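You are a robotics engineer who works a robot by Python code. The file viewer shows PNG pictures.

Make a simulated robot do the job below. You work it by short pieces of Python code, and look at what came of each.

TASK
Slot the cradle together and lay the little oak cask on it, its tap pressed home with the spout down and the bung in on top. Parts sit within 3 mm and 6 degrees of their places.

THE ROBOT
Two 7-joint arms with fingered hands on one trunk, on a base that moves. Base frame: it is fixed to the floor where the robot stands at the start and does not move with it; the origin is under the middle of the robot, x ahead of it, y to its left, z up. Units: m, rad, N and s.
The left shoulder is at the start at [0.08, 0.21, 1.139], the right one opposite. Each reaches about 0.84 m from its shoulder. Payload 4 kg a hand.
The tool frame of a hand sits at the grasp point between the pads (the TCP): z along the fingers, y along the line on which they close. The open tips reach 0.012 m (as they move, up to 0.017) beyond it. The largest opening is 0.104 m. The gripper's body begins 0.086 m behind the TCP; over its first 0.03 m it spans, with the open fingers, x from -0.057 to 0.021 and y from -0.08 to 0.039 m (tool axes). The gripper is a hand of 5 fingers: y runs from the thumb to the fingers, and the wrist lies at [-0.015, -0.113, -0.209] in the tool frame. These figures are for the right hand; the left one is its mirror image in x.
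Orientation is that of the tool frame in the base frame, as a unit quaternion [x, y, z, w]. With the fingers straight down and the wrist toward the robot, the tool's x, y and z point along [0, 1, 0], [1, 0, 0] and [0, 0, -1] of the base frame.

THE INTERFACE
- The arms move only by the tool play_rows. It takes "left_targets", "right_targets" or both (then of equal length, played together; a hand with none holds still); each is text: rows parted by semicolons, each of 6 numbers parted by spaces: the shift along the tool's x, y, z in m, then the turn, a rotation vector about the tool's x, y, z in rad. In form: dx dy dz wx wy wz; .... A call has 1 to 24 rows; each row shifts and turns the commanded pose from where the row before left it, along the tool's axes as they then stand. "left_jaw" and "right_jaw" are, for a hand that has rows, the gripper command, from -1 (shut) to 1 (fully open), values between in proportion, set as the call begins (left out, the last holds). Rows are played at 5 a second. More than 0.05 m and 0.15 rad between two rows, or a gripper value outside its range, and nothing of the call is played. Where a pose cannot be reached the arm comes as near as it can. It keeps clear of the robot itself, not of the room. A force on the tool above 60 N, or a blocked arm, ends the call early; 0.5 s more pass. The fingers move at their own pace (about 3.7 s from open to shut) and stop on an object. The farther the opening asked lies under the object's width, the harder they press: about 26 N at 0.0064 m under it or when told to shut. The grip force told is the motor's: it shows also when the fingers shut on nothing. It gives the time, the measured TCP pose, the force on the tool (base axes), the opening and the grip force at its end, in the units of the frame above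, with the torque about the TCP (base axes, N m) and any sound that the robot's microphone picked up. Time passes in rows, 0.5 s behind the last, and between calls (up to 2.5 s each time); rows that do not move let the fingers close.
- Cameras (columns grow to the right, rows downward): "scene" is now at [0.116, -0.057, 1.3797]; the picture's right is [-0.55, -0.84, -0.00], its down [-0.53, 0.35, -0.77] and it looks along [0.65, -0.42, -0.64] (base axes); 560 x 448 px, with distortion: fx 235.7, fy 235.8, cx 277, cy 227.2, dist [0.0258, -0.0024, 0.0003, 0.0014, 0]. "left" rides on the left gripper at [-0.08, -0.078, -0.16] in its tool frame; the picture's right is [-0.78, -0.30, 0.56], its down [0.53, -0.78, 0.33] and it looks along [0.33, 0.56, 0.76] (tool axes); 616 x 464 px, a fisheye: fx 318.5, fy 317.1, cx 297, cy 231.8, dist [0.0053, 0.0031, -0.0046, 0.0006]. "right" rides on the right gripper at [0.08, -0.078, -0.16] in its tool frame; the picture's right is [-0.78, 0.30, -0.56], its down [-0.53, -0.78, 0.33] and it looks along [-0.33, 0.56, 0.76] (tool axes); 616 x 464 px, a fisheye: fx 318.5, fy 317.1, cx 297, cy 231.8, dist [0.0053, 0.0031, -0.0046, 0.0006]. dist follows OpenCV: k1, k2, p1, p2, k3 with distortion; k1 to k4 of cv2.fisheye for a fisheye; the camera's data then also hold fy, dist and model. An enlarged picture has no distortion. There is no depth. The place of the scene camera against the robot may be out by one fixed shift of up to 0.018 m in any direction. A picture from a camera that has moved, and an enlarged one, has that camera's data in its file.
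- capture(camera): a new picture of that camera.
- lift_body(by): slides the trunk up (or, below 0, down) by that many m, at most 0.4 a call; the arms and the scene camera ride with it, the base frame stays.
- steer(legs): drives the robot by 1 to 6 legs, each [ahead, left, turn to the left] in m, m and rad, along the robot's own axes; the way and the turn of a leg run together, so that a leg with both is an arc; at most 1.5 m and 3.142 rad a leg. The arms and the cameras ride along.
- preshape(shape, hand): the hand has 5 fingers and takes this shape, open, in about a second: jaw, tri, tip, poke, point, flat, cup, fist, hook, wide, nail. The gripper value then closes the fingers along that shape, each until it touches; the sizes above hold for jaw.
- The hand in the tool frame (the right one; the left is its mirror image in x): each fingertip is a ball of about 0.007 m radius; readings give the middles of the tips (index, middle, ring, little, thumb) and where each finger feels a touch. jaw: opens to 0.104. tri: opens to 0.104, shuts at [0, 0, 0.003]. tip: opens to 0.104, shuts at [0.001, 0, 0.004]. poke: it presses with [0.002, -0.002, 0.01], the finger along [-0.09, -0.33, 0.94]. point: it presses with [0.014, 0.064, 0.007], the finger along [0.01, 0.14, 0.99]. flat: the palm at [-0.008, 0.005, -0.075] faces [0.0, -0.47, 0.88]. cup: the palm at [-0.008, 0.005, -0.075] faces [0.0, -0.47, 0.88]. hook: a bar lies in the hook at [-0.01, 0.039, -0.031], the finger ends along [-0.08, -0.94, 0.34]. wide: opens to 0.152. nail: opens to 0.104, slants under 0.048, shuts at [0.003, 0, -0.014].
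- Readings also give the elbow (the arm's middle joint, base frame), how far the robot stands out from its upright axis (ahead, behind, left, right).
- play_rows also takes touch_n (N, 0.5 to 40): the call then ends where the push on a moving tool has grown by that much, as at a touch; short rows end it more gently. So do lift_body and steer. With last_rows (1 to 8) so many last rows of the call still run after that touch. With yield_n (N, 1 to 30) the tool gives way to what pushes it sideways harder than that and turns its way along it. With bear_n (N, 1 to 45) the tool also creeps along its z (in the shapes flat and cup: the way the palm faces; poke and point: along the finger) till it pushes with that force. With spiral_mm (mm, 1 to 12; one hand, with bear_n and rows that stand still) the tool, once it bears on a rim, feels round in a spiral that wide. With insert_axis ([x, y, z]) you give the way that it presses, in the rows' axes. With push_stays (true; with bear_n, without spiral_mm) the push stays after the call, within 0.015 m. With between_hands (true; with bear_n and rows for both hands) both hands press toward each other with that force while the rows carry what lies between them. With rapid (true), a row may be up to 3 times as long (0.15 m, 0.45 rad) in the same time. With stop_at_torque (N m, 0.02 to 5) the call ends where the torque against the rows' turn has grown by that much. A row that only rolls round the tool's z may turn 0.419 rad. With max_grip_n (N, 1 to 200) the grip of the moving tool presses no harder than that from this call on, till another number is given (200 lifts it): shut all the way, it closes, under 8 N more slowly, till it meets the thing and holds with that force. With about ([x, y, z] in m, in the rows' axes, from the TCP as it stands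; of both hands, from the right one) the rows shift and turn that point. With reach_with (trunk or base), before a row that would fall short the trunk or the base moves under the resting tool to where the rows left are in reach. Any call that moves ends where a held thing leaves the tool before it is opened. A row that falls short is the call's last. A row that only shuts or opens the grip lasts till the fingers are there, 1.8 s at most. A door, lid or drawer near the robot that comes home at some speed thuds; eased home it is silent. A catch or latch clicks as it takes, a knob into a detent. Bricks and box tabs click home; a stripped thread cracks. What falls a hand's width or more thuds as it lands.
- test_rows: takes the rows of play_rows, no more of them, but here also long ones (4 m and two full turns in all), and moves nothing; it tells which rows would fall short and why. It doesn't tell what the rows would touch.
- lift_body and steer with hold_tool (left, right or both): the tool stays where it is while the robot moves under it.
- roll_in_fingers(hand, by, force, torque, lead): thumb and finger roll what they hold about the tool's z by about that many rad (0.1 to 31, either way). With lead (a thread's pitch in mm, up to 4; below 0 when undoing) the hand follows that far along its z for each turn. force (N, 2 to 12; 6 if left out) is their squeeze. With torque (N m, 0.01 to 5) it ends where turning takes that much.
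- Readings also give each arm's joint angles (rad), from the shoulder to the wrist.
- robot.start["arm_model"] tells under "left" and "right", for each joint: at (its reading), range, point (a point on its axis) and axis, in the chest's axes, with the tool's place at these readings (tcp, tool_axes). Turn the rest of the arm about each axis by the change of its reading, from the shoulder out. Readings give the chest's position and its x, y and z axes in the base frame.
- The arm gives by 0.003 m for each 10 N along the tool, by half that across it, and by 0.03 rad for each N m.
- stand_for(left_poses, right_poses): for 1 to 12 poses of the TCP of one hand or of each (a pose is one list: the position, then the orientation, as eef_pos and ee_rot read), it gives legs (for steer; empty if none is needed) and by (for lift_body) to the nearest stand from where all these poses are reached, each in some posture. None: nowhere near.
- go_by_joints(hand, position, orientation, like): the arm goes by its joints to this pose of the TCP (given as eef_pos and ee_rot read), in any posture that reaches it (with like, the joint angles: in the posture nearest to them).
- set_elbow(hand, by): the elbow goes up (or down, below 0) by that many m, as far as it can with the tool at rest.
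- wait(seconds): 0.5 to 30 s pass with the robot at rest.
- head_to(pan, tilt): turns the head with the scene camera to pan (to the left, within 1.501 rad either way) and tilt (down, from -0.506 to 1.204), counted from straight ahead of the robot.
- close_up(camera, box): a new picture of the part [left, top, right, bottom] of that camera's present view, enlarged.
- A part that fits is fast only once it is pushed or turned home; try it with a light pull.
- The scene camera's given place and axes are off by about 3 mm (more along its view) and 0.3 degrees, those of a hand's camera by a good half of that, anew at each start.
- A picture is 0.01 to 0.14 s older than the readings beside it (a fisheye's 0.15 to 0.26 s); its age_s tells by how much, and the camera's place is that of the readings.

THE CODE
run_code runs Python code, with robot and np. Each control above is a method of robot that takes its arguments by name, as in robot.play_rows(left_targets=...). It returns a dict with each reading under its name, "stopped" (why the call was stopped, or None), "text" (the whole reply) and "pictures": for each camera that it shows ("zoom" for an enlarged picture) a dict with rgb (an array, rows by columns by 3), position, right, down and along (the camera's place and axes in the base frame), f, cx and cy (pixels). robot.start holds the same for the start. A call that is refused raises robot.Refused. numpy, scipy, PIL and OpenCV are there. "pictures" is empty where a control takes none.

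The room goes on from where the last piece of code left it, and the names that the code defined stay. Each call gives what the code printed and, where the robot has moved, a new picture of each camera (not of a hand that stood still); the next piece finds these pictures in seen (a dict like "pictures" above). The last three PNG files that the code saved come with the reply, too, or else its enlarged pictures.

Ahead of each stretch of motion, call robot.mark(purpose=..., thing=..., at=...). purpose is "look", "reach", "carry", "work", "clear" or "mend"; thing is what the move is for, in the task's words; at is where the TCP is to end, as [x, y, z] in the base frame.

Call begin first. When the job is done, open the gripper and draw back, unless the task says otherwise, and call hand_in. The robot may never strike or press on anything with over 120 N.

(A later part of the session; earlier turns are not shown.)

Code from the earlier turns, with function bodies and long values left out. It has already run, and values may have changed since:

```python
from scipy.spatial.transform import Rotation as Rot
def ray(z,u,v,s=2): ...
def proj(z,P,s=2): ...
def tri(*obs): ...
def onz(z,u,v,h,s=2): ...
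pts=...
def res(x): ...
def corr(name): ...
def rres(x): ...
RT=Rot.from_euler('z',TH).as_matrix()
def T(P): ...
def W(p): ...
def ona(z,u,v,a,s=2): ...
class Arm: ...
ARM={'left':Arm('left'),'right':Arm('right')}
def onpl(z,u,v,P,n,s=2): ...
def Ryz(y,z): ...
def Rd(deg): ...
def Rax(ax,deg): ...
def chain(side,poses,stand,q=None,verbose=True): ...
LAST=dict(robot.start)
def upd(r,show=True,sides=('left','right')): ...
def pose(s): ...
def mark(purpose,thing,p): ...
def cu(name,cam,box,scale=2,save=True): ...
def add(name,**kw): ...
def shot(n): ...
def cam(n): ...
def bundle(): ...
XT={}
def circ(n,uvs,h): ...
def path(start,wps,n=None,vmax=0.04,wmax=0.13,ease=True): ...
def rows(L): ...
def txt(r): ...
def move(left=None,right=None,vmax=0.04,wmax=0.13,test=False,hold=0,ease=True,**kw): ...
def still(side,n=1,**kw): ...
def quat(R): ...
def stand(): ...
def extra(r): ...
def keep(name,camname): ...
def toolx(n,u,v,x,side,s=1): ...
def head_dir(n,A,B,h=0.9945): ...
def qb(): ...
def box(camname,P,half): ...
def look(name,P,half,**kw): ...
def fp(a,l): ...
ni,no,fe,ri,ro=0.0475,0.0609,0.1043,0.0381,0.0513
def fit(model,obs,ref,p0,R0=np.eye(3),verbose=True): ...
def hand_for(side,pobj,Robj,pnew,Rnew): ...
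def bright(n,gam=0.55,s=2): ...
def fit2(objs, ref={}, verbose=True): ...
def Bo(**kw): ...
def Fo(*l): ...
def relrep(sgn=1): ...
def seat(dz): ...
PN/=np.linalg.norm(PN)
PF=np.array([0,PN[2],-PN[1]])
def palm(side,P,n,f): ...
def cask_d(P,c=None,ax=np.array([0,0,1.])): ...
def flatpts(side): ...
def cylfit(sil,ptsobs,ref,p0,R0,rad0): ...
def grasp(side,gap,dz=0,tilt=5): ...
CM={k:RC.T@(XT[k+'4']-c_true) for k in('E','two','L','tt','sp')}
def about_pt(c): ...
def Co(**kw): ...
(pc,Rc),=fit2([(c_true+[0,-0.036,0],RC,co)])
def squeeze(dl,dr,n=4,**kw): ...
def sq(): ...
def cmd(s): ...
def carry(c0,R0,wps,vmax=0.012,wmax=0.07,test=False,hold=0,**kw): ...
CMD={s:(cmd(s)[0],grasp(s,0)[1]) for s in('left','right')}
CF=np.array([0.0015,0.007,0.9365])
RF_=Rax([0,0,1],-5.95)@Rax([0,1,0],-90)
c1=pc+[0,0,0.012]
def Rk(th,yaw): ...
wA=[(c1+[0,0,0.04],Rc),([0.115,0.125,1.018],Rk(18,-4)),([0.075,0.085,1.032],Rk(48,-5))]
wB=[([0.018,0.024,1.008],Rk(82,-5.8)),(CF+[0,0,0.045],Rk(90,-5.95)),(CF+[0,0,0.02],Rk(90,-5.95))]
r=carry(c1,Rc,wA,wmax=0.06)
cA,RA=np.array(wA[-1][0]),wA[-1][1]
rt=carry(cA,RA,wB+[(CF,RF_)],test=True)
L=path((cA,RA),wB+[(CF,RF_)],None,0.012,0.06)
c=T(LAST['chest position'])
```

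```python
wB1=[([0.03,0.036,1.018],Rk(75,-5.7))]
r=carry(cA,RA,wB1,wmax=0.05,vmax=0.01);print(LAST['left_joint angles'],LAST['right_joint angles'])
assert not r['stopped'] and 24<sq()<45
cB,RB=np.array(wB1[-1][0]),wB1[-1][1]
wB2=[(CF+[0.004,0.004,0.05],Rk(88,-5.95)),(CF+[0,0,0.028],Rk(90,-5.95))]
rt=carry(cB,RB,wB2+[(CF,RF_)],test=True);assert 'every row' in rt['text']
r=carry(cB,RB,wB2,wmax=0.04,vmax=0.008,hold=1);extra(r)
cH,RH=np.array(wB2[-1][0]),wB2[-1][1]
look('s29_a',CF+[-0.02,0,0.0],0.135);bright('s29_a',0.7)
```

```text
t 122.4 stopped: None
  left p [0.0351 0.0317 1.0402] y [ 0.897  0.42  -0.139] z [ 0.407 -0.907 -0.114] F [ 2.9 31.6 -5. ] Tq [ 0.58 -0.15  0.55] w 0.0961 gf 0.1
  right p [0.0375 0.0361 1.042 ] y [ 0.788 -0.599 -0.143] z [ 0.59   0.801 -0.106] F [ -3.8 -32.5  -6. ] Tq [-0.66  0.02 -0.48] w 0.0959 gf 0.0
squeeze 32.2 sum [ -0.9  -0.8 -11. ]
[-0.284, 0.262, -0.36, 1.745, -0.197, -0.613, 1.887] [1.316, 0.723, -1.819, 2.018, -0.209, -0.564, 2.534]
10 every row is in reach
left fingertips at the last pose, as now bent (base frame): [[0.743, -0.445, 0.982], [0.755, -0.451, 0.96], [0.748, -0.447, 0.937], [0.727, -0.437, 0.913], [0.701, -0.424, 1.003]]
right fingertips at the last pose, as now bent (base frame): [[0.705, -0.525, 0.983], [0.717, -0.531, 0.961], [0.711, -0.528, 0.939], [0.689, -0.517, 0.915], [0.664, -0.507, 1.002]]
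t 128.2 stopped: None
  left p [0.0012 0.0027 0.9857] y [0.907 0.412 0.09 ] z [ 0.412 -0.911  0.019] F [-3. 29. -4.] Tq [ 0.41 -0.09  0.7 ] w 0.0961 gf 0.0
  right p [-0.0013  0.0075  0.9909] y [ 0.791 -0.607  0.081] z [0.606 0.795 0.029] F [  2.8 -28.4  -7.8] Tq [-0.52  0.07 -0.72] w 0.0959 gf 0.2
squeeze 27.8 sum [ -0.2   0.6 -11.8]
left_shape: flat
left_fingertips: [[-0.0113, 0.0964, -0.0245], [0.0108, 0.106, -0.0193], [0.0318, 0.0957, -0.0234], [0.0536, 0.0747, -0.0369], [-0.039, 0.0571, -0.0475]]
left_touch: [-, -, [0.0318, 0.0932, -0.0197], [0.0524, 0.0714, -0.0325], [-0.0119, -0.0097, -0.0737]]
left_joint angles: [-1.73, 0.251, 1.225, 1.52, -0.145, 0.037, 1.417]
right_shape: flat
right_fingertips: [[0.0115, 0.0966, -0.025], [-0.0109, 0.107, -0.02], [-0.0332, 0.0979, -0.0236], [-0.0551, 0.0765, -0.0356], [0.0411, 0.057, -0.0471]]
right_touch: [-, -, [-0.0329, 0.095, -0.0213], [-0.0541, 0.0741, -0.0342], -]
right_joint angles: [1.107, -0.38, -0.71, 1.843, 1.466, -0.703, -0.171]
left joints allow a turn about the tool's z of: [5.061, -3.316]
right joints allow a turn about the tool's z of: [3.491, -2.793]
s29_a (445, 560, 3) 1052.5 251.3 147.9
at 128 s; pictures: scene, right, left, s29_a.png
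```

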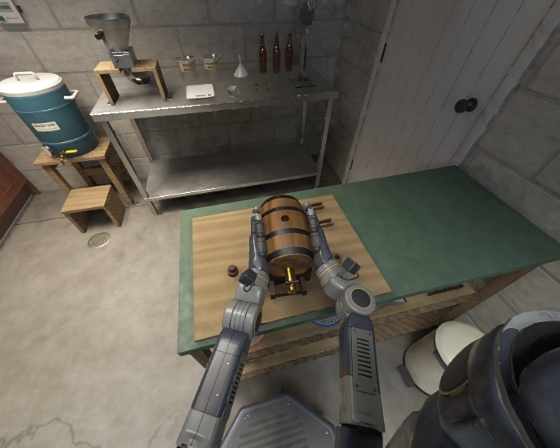

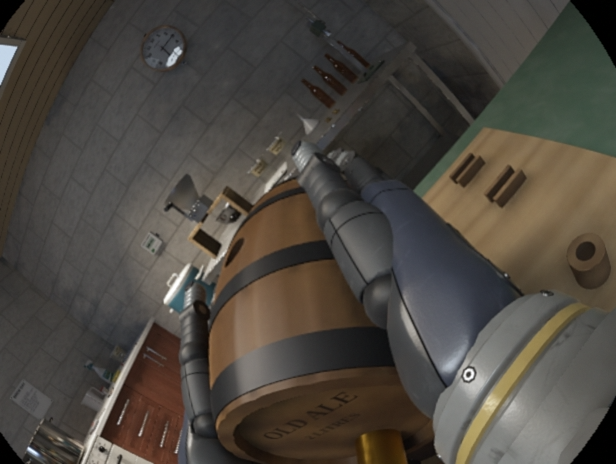

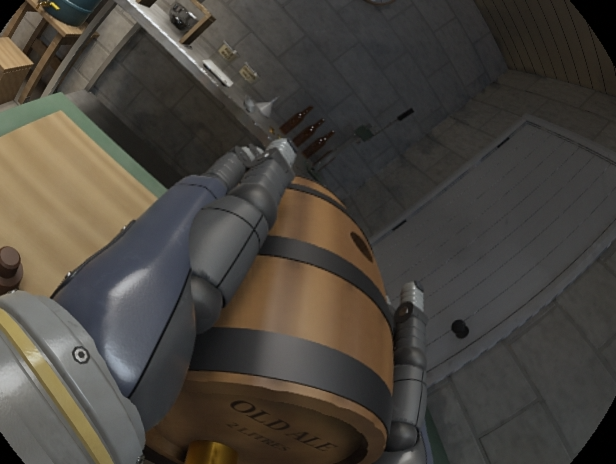

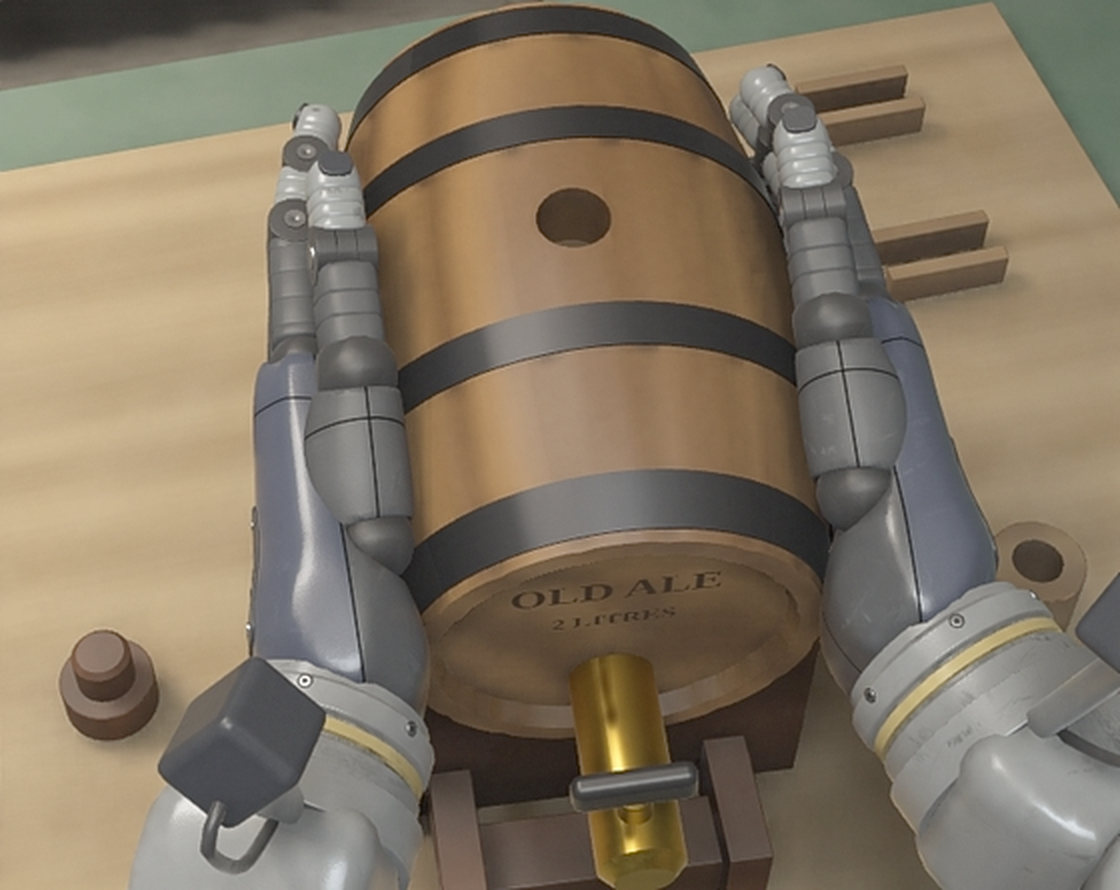

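```python
look('s29_b',CF+[-0.09,0.01,-0.03],0.085);cu('r29_h','right',[195,215,420,464]);cu('l29_h','left',[190,215,415,464])
for n in('s29_b','r29_h','l29_h'): bright(n,0.6)
```

```text
s29_b (445, 560, 3) 1647.2 210.3 -96.4
r29_h (616, 616, 3) 608.2 278.9 33.8
l29_h (616, 616, 3) 611.7 292.5 33.7
at 128 s; pictures: s29_b.png, r29_h.png, l29_h.png
```

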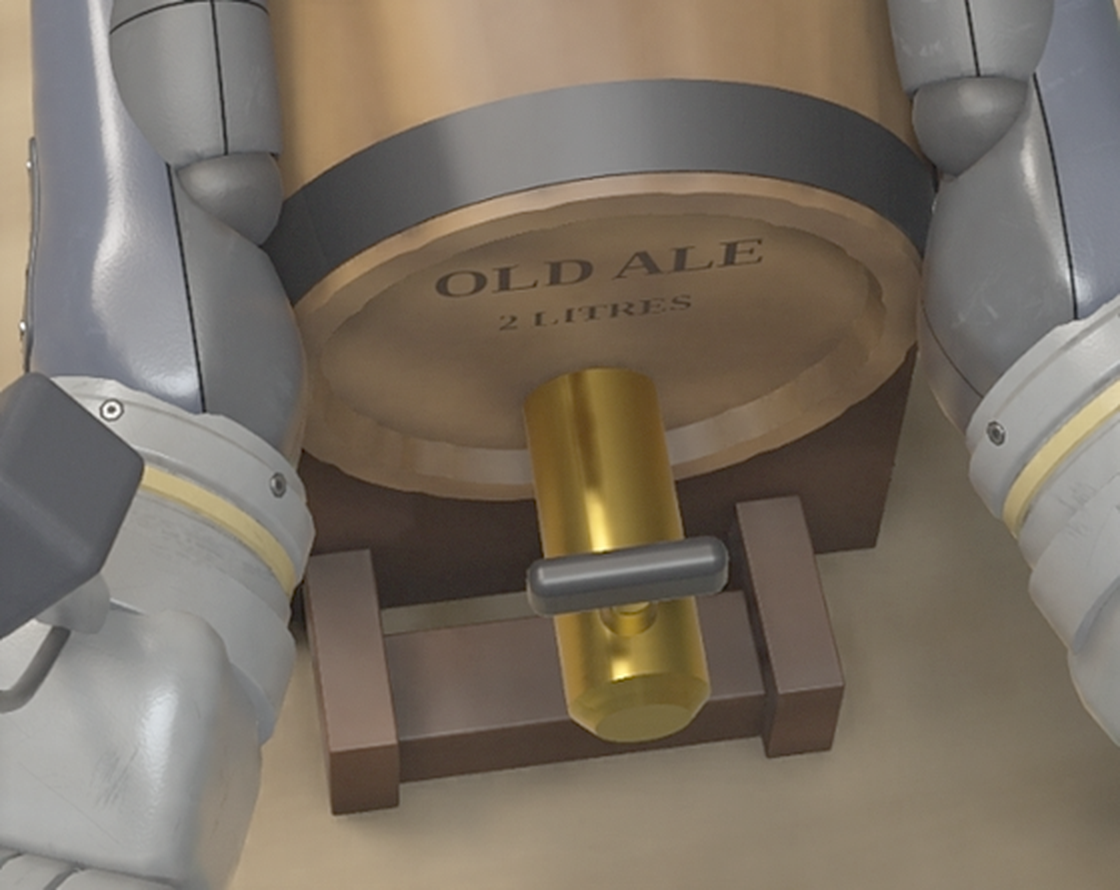

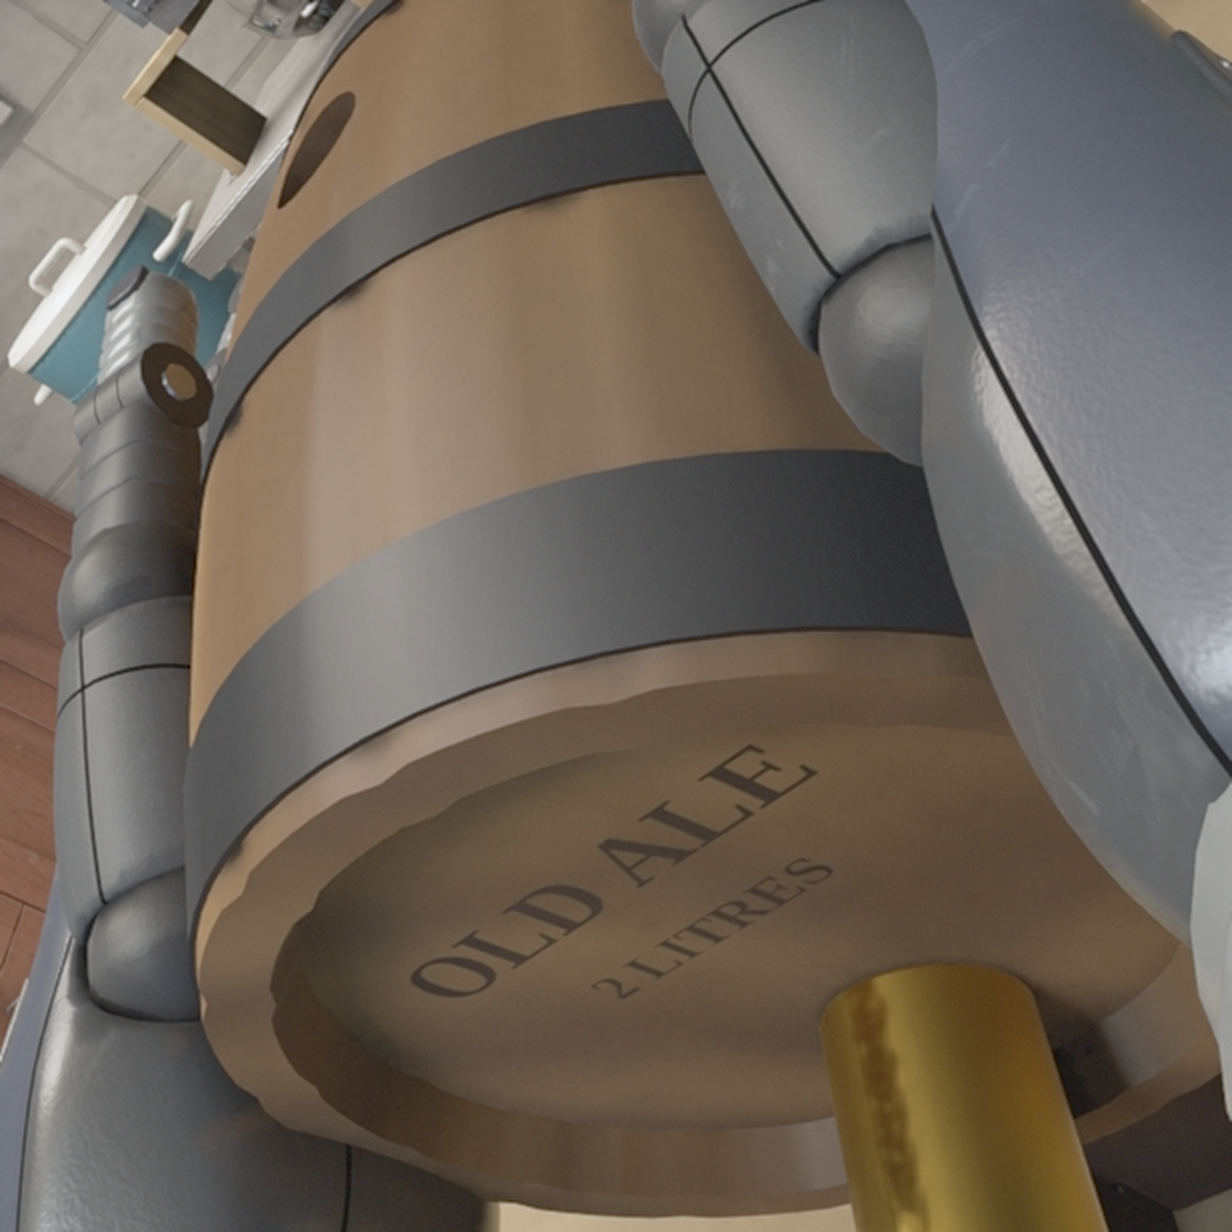

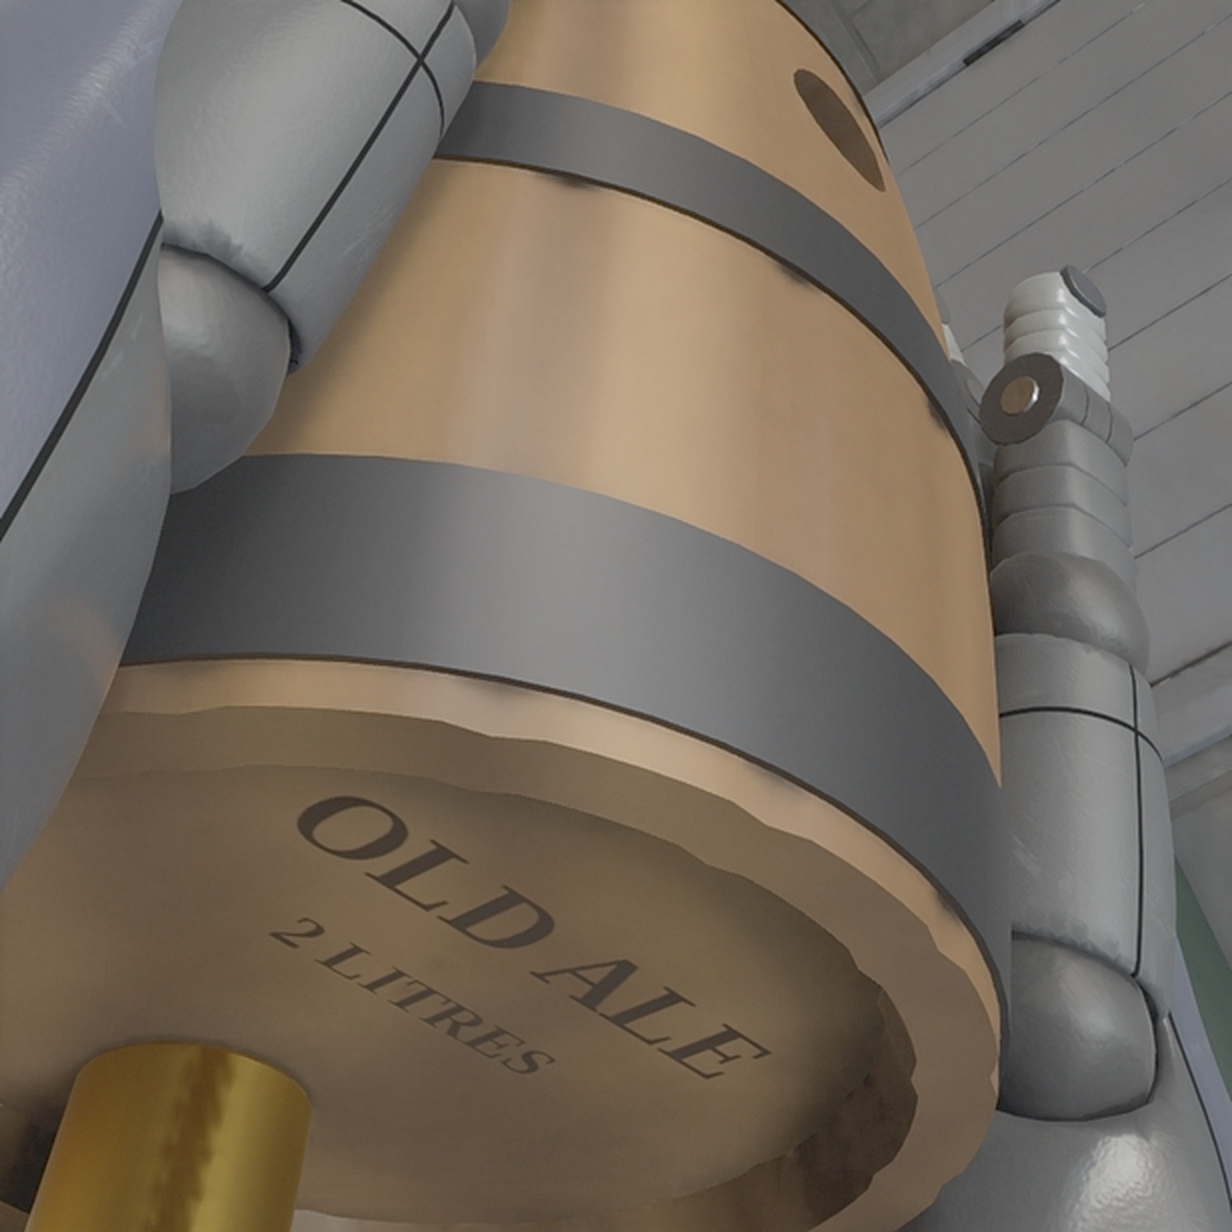

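```python
CM['bh']=np.array([0.0716,0,0.0])
Rfz=Rax([0,0,1],-5.95)
fr=Fo((-no,ri,370,549),(-no,-ri,735,503),(-no,-ro,798,495),(-fe,ro,329,752),(-fe,ri,398,743),(-fe,-ri,777,692),(-fe,-ro,845,683))
e=np.array([T(onz(cam('s29_b'),*uv,0.843))-Rfz@np.array(P) for P,uv in fr]);print(e.mean(0),e.std(0),np.mean([XT[k] for k in list(pts)[:8]],0))
PFR=e.mean(0)
ref={'s29_b':[(PFR+Rfz@np.array(P),uv) for P,uv in fr]}
co={'r29_h':Co(E=(818,768),two=(621,999),L=(511,969),bh=(317,150)),'l29_h':Co(E=(713,1080),two=(270,935),L=(365,874),bh=(840,130)),'s29_b':Co(E=(760,262),two=(499,331),L=(497,293),tt=(643,722)),'s29_a':Co(bh=(573.5,217.5))}
(pc,Rc),=fit2([(cH,RH,co)],ref)
def crep():
    print('rel frame',Rfz.T@(pc-PFR),'rot',np.degrees(Rot.from_matrix(Rfz.T@Rc@Rax([0,1,0],90)).as_rotvec()))
    for s in('left','right'):
        p,R=pose(s);d=(pc-p)@R-[0.008 if s=='left' else -0.008,0.005,-0.075];print(s,'toolx',((pc-p)@R)[0].round(4),'f',(d@PF).round(4),'n',(d@PN).round(4))
crep();cs=fit2.cs
X,e_=tri((cs['r29_h'],317,150),(cs['l29_h'],840,130),(cs['s29_a'],573.5,217.5));print('bh in cask',(T(X)-pc)@Rc,e_)
for uv in [(585,6),(583,32),(578,106),(578,137),(600,304),(601,347),(630,472),(632,532)]:
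    o,d=ray(cs['s29_a'],*uv);o=(T(o)-pc)@Rc;d=d@RT@Rc;t=np.linspace(0.3,0.8,5001);Pq=o+t[:,None]*d;i=np.argmax(cask_d(Pq,np.zeros(3))<0.0007);print(uv,Pq[i])
```

```text
[0.0007 0.0065 0.843 ] [0.0004 0.0003 0.    ] [0.0043 0.002  0.8432]
obj 0 [0.0037 0.0033 0.9605] [-2.   -4.44 -1.45]
rms 0.89 max 2.75 {'l29': array([-0.2, -0.6, -0.3,  0.8, -0.6, -2.1]), 'r29': array([ 0.2, -0.8,  0.9, -0.7, -0.5,  1.1]), 's29': array([ 0.1,  0.1, -0.3, -0.8,  0.4,  1.2])}
rel frame [ 0.0033 -0.0029  0.1175] rot [-1.5304 -4.626  -1.4498]
left toolx 0.0253 f 0.0311 n 0.0684
right toolx -0.0308 f 0.0338 n 0.0657
bh in cask [ 0.0715  0.     -0.0013] [0.5, 0.3, 0.6]
(585, 6) [0.3089 0.0201 0.1475]
(583, 32) [ 0.0613 -0.0137 -0.0803]
(578, 106) [ 0.0698 -0.0071 -0.0437]
(578, 137) [ 0.0714 -0.0053 -0.0307]
(600, 304) [ 0.0718 -0.0032  0.0283]
(601, 347) [ 0.0704 -0.0016  0.0411]
(630, 472) [ 0.0637 -0.0043  0.076 ]
(632, 532) [ 0.0597 -0.0026  0.0912]
at 128 s; pictures: none, as the robot has not moved
```

```python
for k in('E','two','L','tt','sp'): CM[k]=CM[k]+[0,0,0.0017]
(pc,Rc),=fit2([(cH,RH,co)],ref);crep()
RS=Rfz@Rax([1,0,0],0.8)@Rax([0,1,0],-90);CS=PFR+[0,0,0.0935]
r=carry(pc,Rc,[(CS+[0,0,0.015],RS),(CS+[0,0,0.005],RS)],wmax=0.025,vmax=0.004,hold=1);extra(r)
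look('s30_a',CF+[-0.025,0,-0.01],0.135);cu('r30_h','right',[195,215,420,464]);cu('l30_h','left',[190,215,415,464])
for n in('s30_a','r30_h','l30_h'): bright(n,0.6)
```

```text
obj 0 [0.0037 0.0033 0.9605] [-2.   -4.44 -1.45]
rms 0.89 max 2.75 {'l29': array([-0.2, -0.6, -0.3,  0.8, -0.6, -2.1]), 'r29': array([ 0.2, -0.8,  0.9, -0.7, -0.5,  1.1]), 's29': array([ 0.1,  0.1, -0.3, -0.8,  0.4,  1.2])}
rel frame [ 0.0033 -0.0029  0.1175] rot [-1.5304 -4.626  -1.4498]
left toolx 0.0253 f 0.0311 n 0.0684
right toolx -0.0308 f 0.0338 n 0.0657
t 130.5 stopped: None
  left p [-0.0003  0.0048  0.9687] y [0.902 0.43  0.042] z [ 0.432 -0.899 -0.068] F [-3.7 30.5 -3.1] Tq [0.56 0.03 0.6 ] w 0.0961 gf 0.1
  right p [-0.0015  0.0097  0.9711] y [ 0.811 -0.585  0.002] z [0.585 0.811 0.016] F [  3.3 -30.2  -8.4] Tq [-0.73 -0.08 -0.64] w 0.0959 gf 0.1
squeeze 29.6 sum [ -0.4   0.3 -11.5]
left_shape: flat
left_fingertips: [[-0.0113, 0.0964, -0.0245], [0.0108, 0.106, -0.0193], [0.0334, 0.0971, -0.0239], [0.0548, 0.075, -0.0352], [-0.0412, 0.0563, -0.0476]]
left_touch: [-, -, [0.0328, 0.0936, -0.0209], [0.0532, 0.0727, -0.0333], -]
left_joint angles: [-1.834, 0.302, 1.361, 1.543, -0.192, -0.061, 1.395]
right_shape: flat
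right_fingertips: [[0.0115, 0.0966, -0.025], [-0.0109, 0.107, -0.02], [-0.0308, 0.0957, -0.0231], [-0.0545, 0.075, -0.0362], [0.0411, 0.057, -0.0471]]
right_touch: [-, -, [-0.0319, 0.0942, -0.0201], [-0.0535, 0.0733, -0.0332], -]
right_joint angles: [1.093, -0.368, -0.689, 1.82, 1.407, -0.726, -0.07]
left joints allow a turn about the tool's z of: [5.061, -3.84]
right joints allow a turn about the tool's z of: [3.316, -2.793]
s30_a (445, 560, 3) 1052.5 249.0 130.1
r30_h (616, 616, 3) 608.2 278.9 33.8
l30_h (616, 616, 3) 611.7 292.5 33.7
at 130 s; pictures: scene, right, left, s30_a.png, r30_h.png, l30_h.png
```

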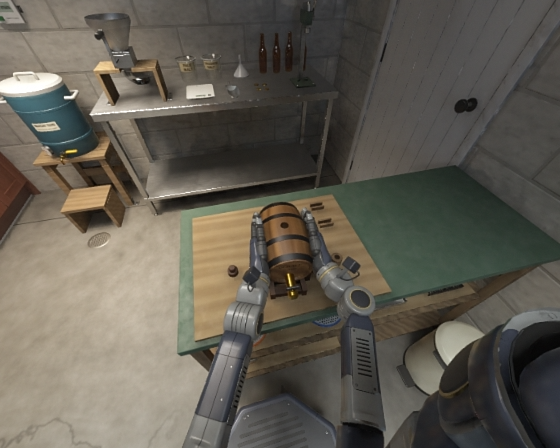

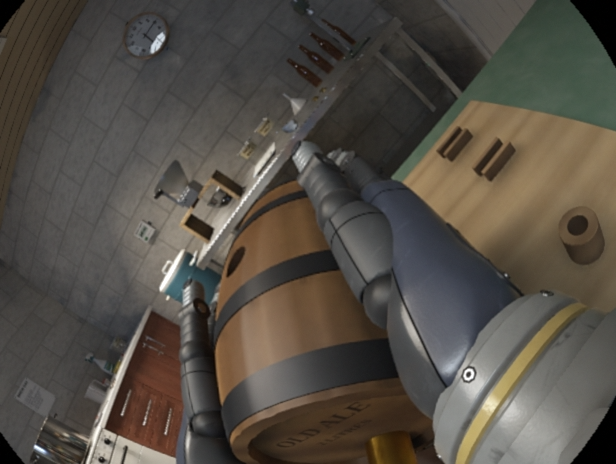

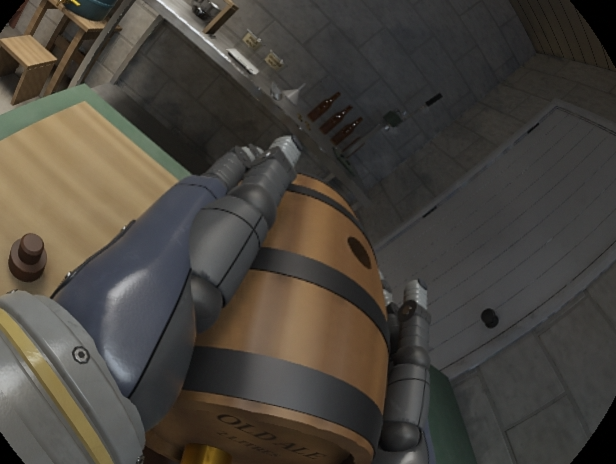

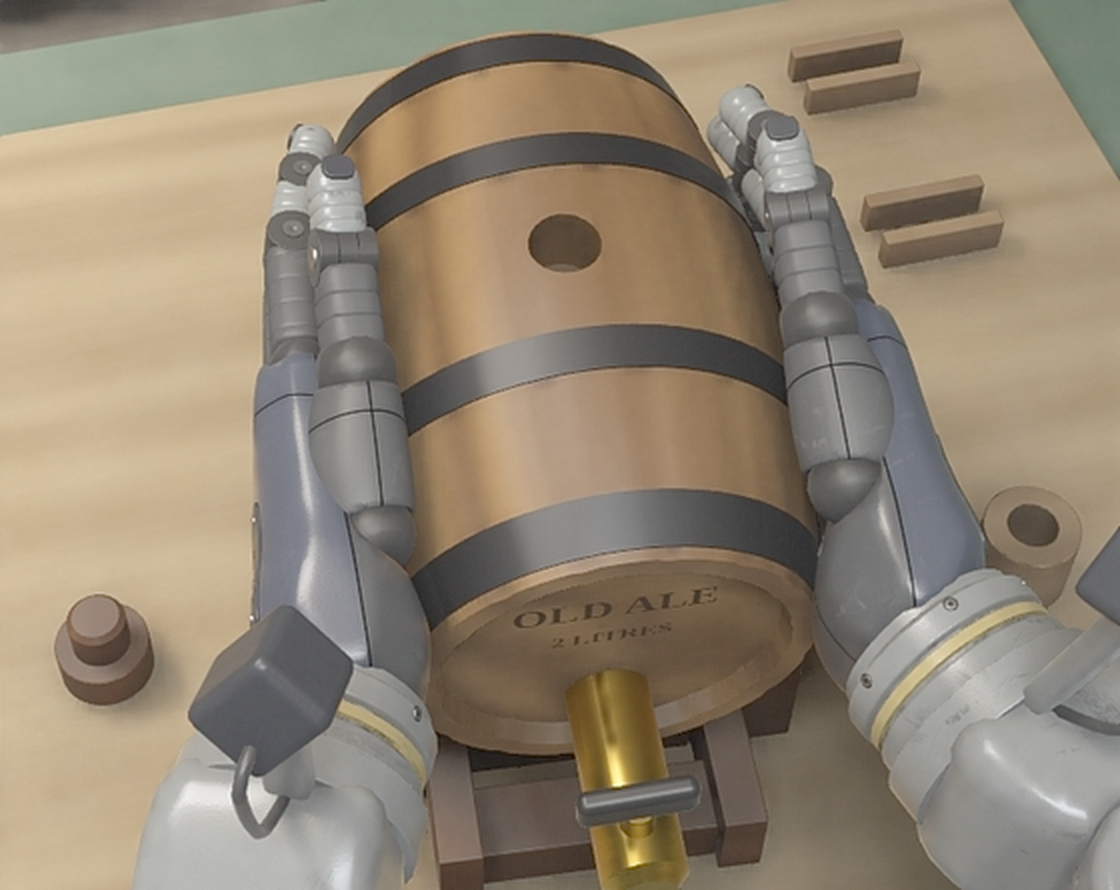

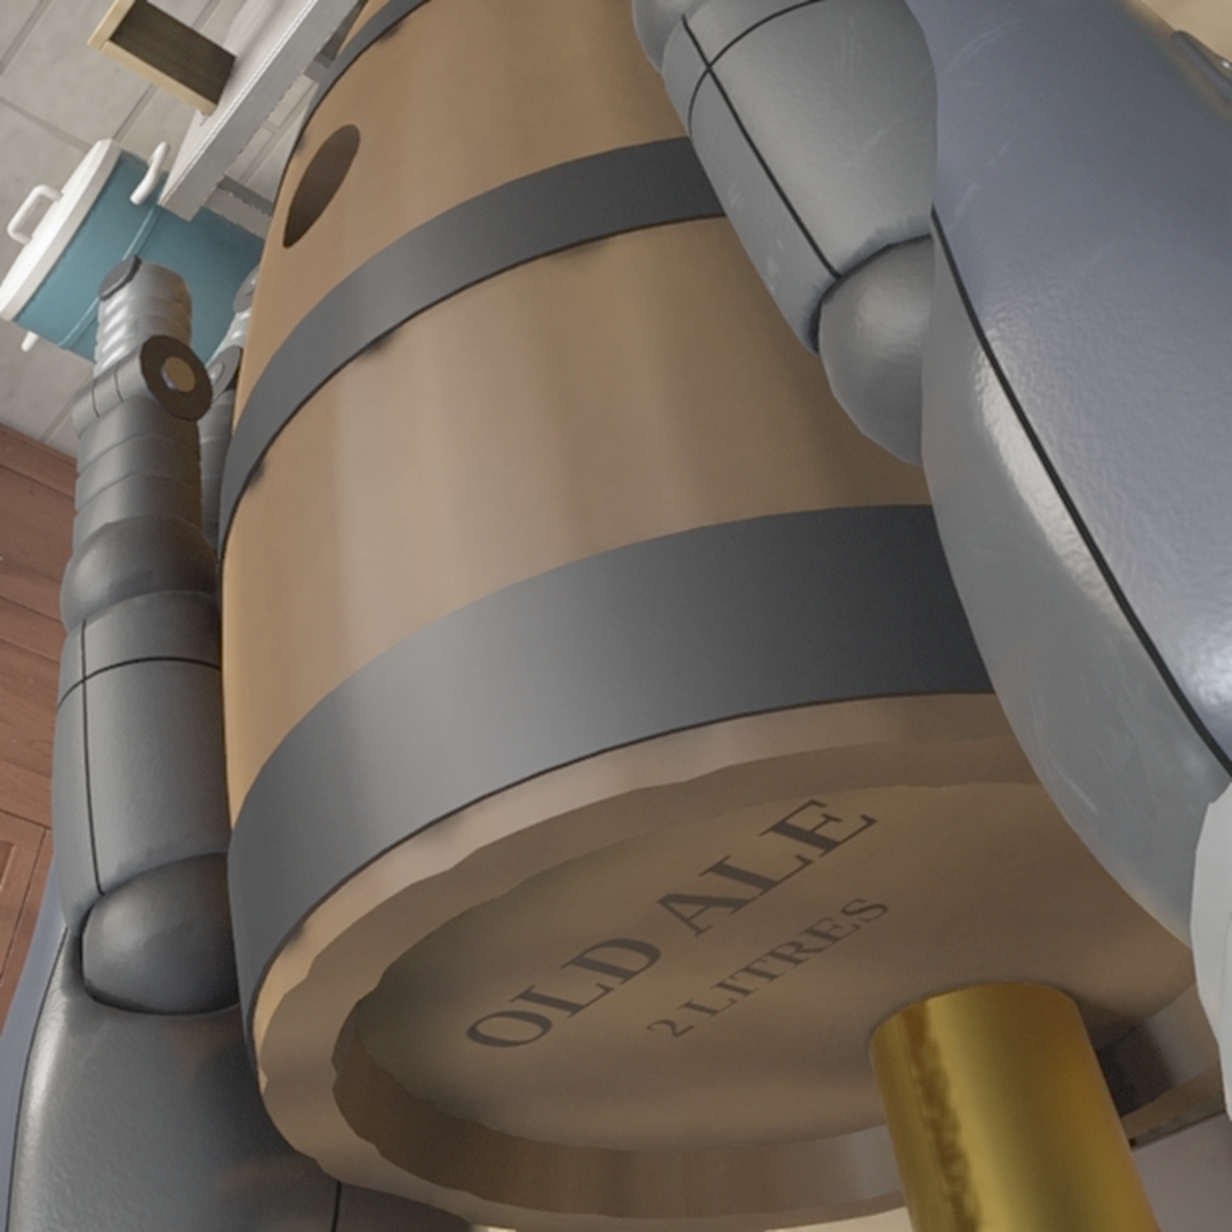

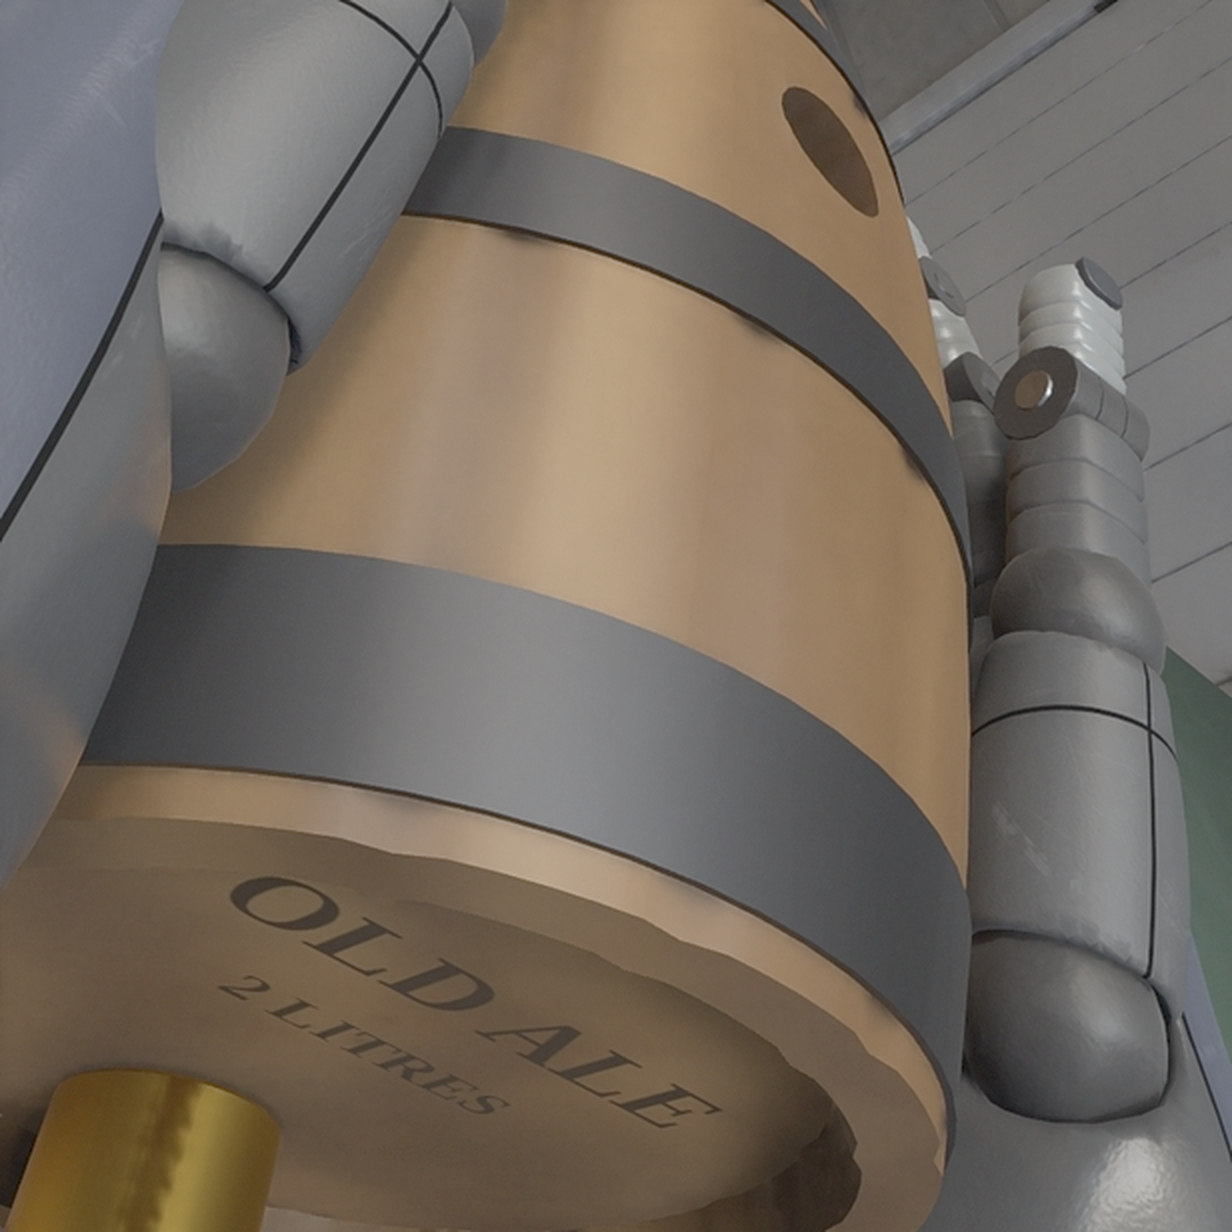

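```python
fr=Fo((-fe,ro,439,863),(-fe,ri,484,857),(-fe,-ri,725,825),(-fe,-ro,768,819))
ref={'s30_a':[(PFR+Rfz@np.array(P),uv) for P,uv in fr]+[(T(onz(fit2.cs['s29_a'],100,651,0.8477)),(96,615))]}
co={'r30_h':Co(E=(877,817),two=(679,1038),L=(569,1021),bh=(322,186)),'l30_h':Co(E=(669,1129),two=(217,990),L=(302,942),bh=(830,152)),'s30_a':Co(E=(715,601),two=(552,648),L=(553,624),bh=(565,243))}
(pc,Rc),=fit2([(cH,RH,co)],ref);crep()
```

```text
obj 0 [0.0005 0.0059 0.9393] [-1.19 -3.5   0.54]
rms 0.69 max 2.04 {'l30': array([-0.3,  0.4, -0.3,  0.3,  0.8,  0.3]), 'r30': array([-1. , -2. ,  0.3, -0.5, -0.6, -1.3]), 's30': array([-0.1,  0.2,  0. , -0.4,  0.7,  0.4])}
rel frame [-0.0002 -0.0006  0.0963] rot [-0.8166 -3.6085  0.5395]
left toolx 0.0294 f 0.0314 n 0.0697
right toolx -0.0317 f 0.0331 n 0.0647
at 130 s; pictures: none, as the robot has not moved
```

```python
RS2=Rfz@Rax([1,0,0],0.5)@Rax([0,1,0],-89.3)
r=carry(pc,Rc,[(PFR+[0,0,0.096],RS2),(PFR+[0,0,0.0895],RS2)],wmax=0.025,vmax=0.0025,hold=2);extra(r)
look('s31_a',CF+[-0.035,0,-0.015],0.135);cu('r31_h','right',[195,215,420,464]);cu('l31_h','left',[190,215,415,464])
for n in('s31_a','r31_h','l31_h'): bright(n,0.6)
```

```text
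t 132.8 stopped: None
  left p [0.0021 0.0034 0.9655] y [ 0.91   0.415 -0.001] z [ 0.411 -0.903 -0.127] F [ 1.2 26.1  5.1] Tq [ 1.03 -0.03  0.36] w 0.0961 gf 0.0
  right p [-0.0005  0.0083  0.9681] y [ 0.806 -0.588 -0.067] z [ 0.589  0.808 -0.002] F [  0.7 -28.8  -0.8] Tq [-1.2   0.08 -0.37] w 0.0959 gf 0.1
squeeze 27.3 sum [ 1.9 -2.7  4.3]
left_mean force: [9.26, 24.4, 4.87]
left_shape: flat
left_fingertips: [[-0.0113, 0.0964, -0.0245], [0.0108, 0.106, -0.0193], [0.0324, 0.0979, -0.0232], [0.0553, 0.076, -0.0362], [-0.0411, 0.0555, -0.0468]]
left_touch: [-, -, [0.0322, 0.0947, -0.0209], [0.0537, 0.0725, -0.0329], -]
left_joint angles: [-1.761, 0.291, 1.274, 1.576, -0.18, -0.192, 1.391]
right_mean force: [-8.6, -27.91, -0.6]
right_shape: flat
right_fingertips: [[0.0115, 0.0966, -0.025], [-0.0109, 0.107, -0.02], [-0.0317, 0.0972, -0.0238], [-0.054, 0.0763, -0.036], [0.0411, 0.057, -0.0471]]
right_touch: [-, -, [-0.0319, 0.0943, -0.0207], [-0.0522, 0.073, -0.0342], -]
right_joint angles: [1.08, -0.358, -0.698, 1.843, 1.285, -0.709, 0.091]
left joints allow a turn about the tool's z of: [5.061, -3.84]
right joints allow a turn about the tool's z of: [3.316, -2.967]
s31_a (445, 560, 3) 1052.5 246.8 112.3
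r31_h (616, 616, 3) 608.2 278.9 33.8
l31_h (616, 616, 3) 611.7 292.5 33.7
at 133 s; pictures: scene, right, left, s31_a.png, r31_h.png, l31_h.png
```

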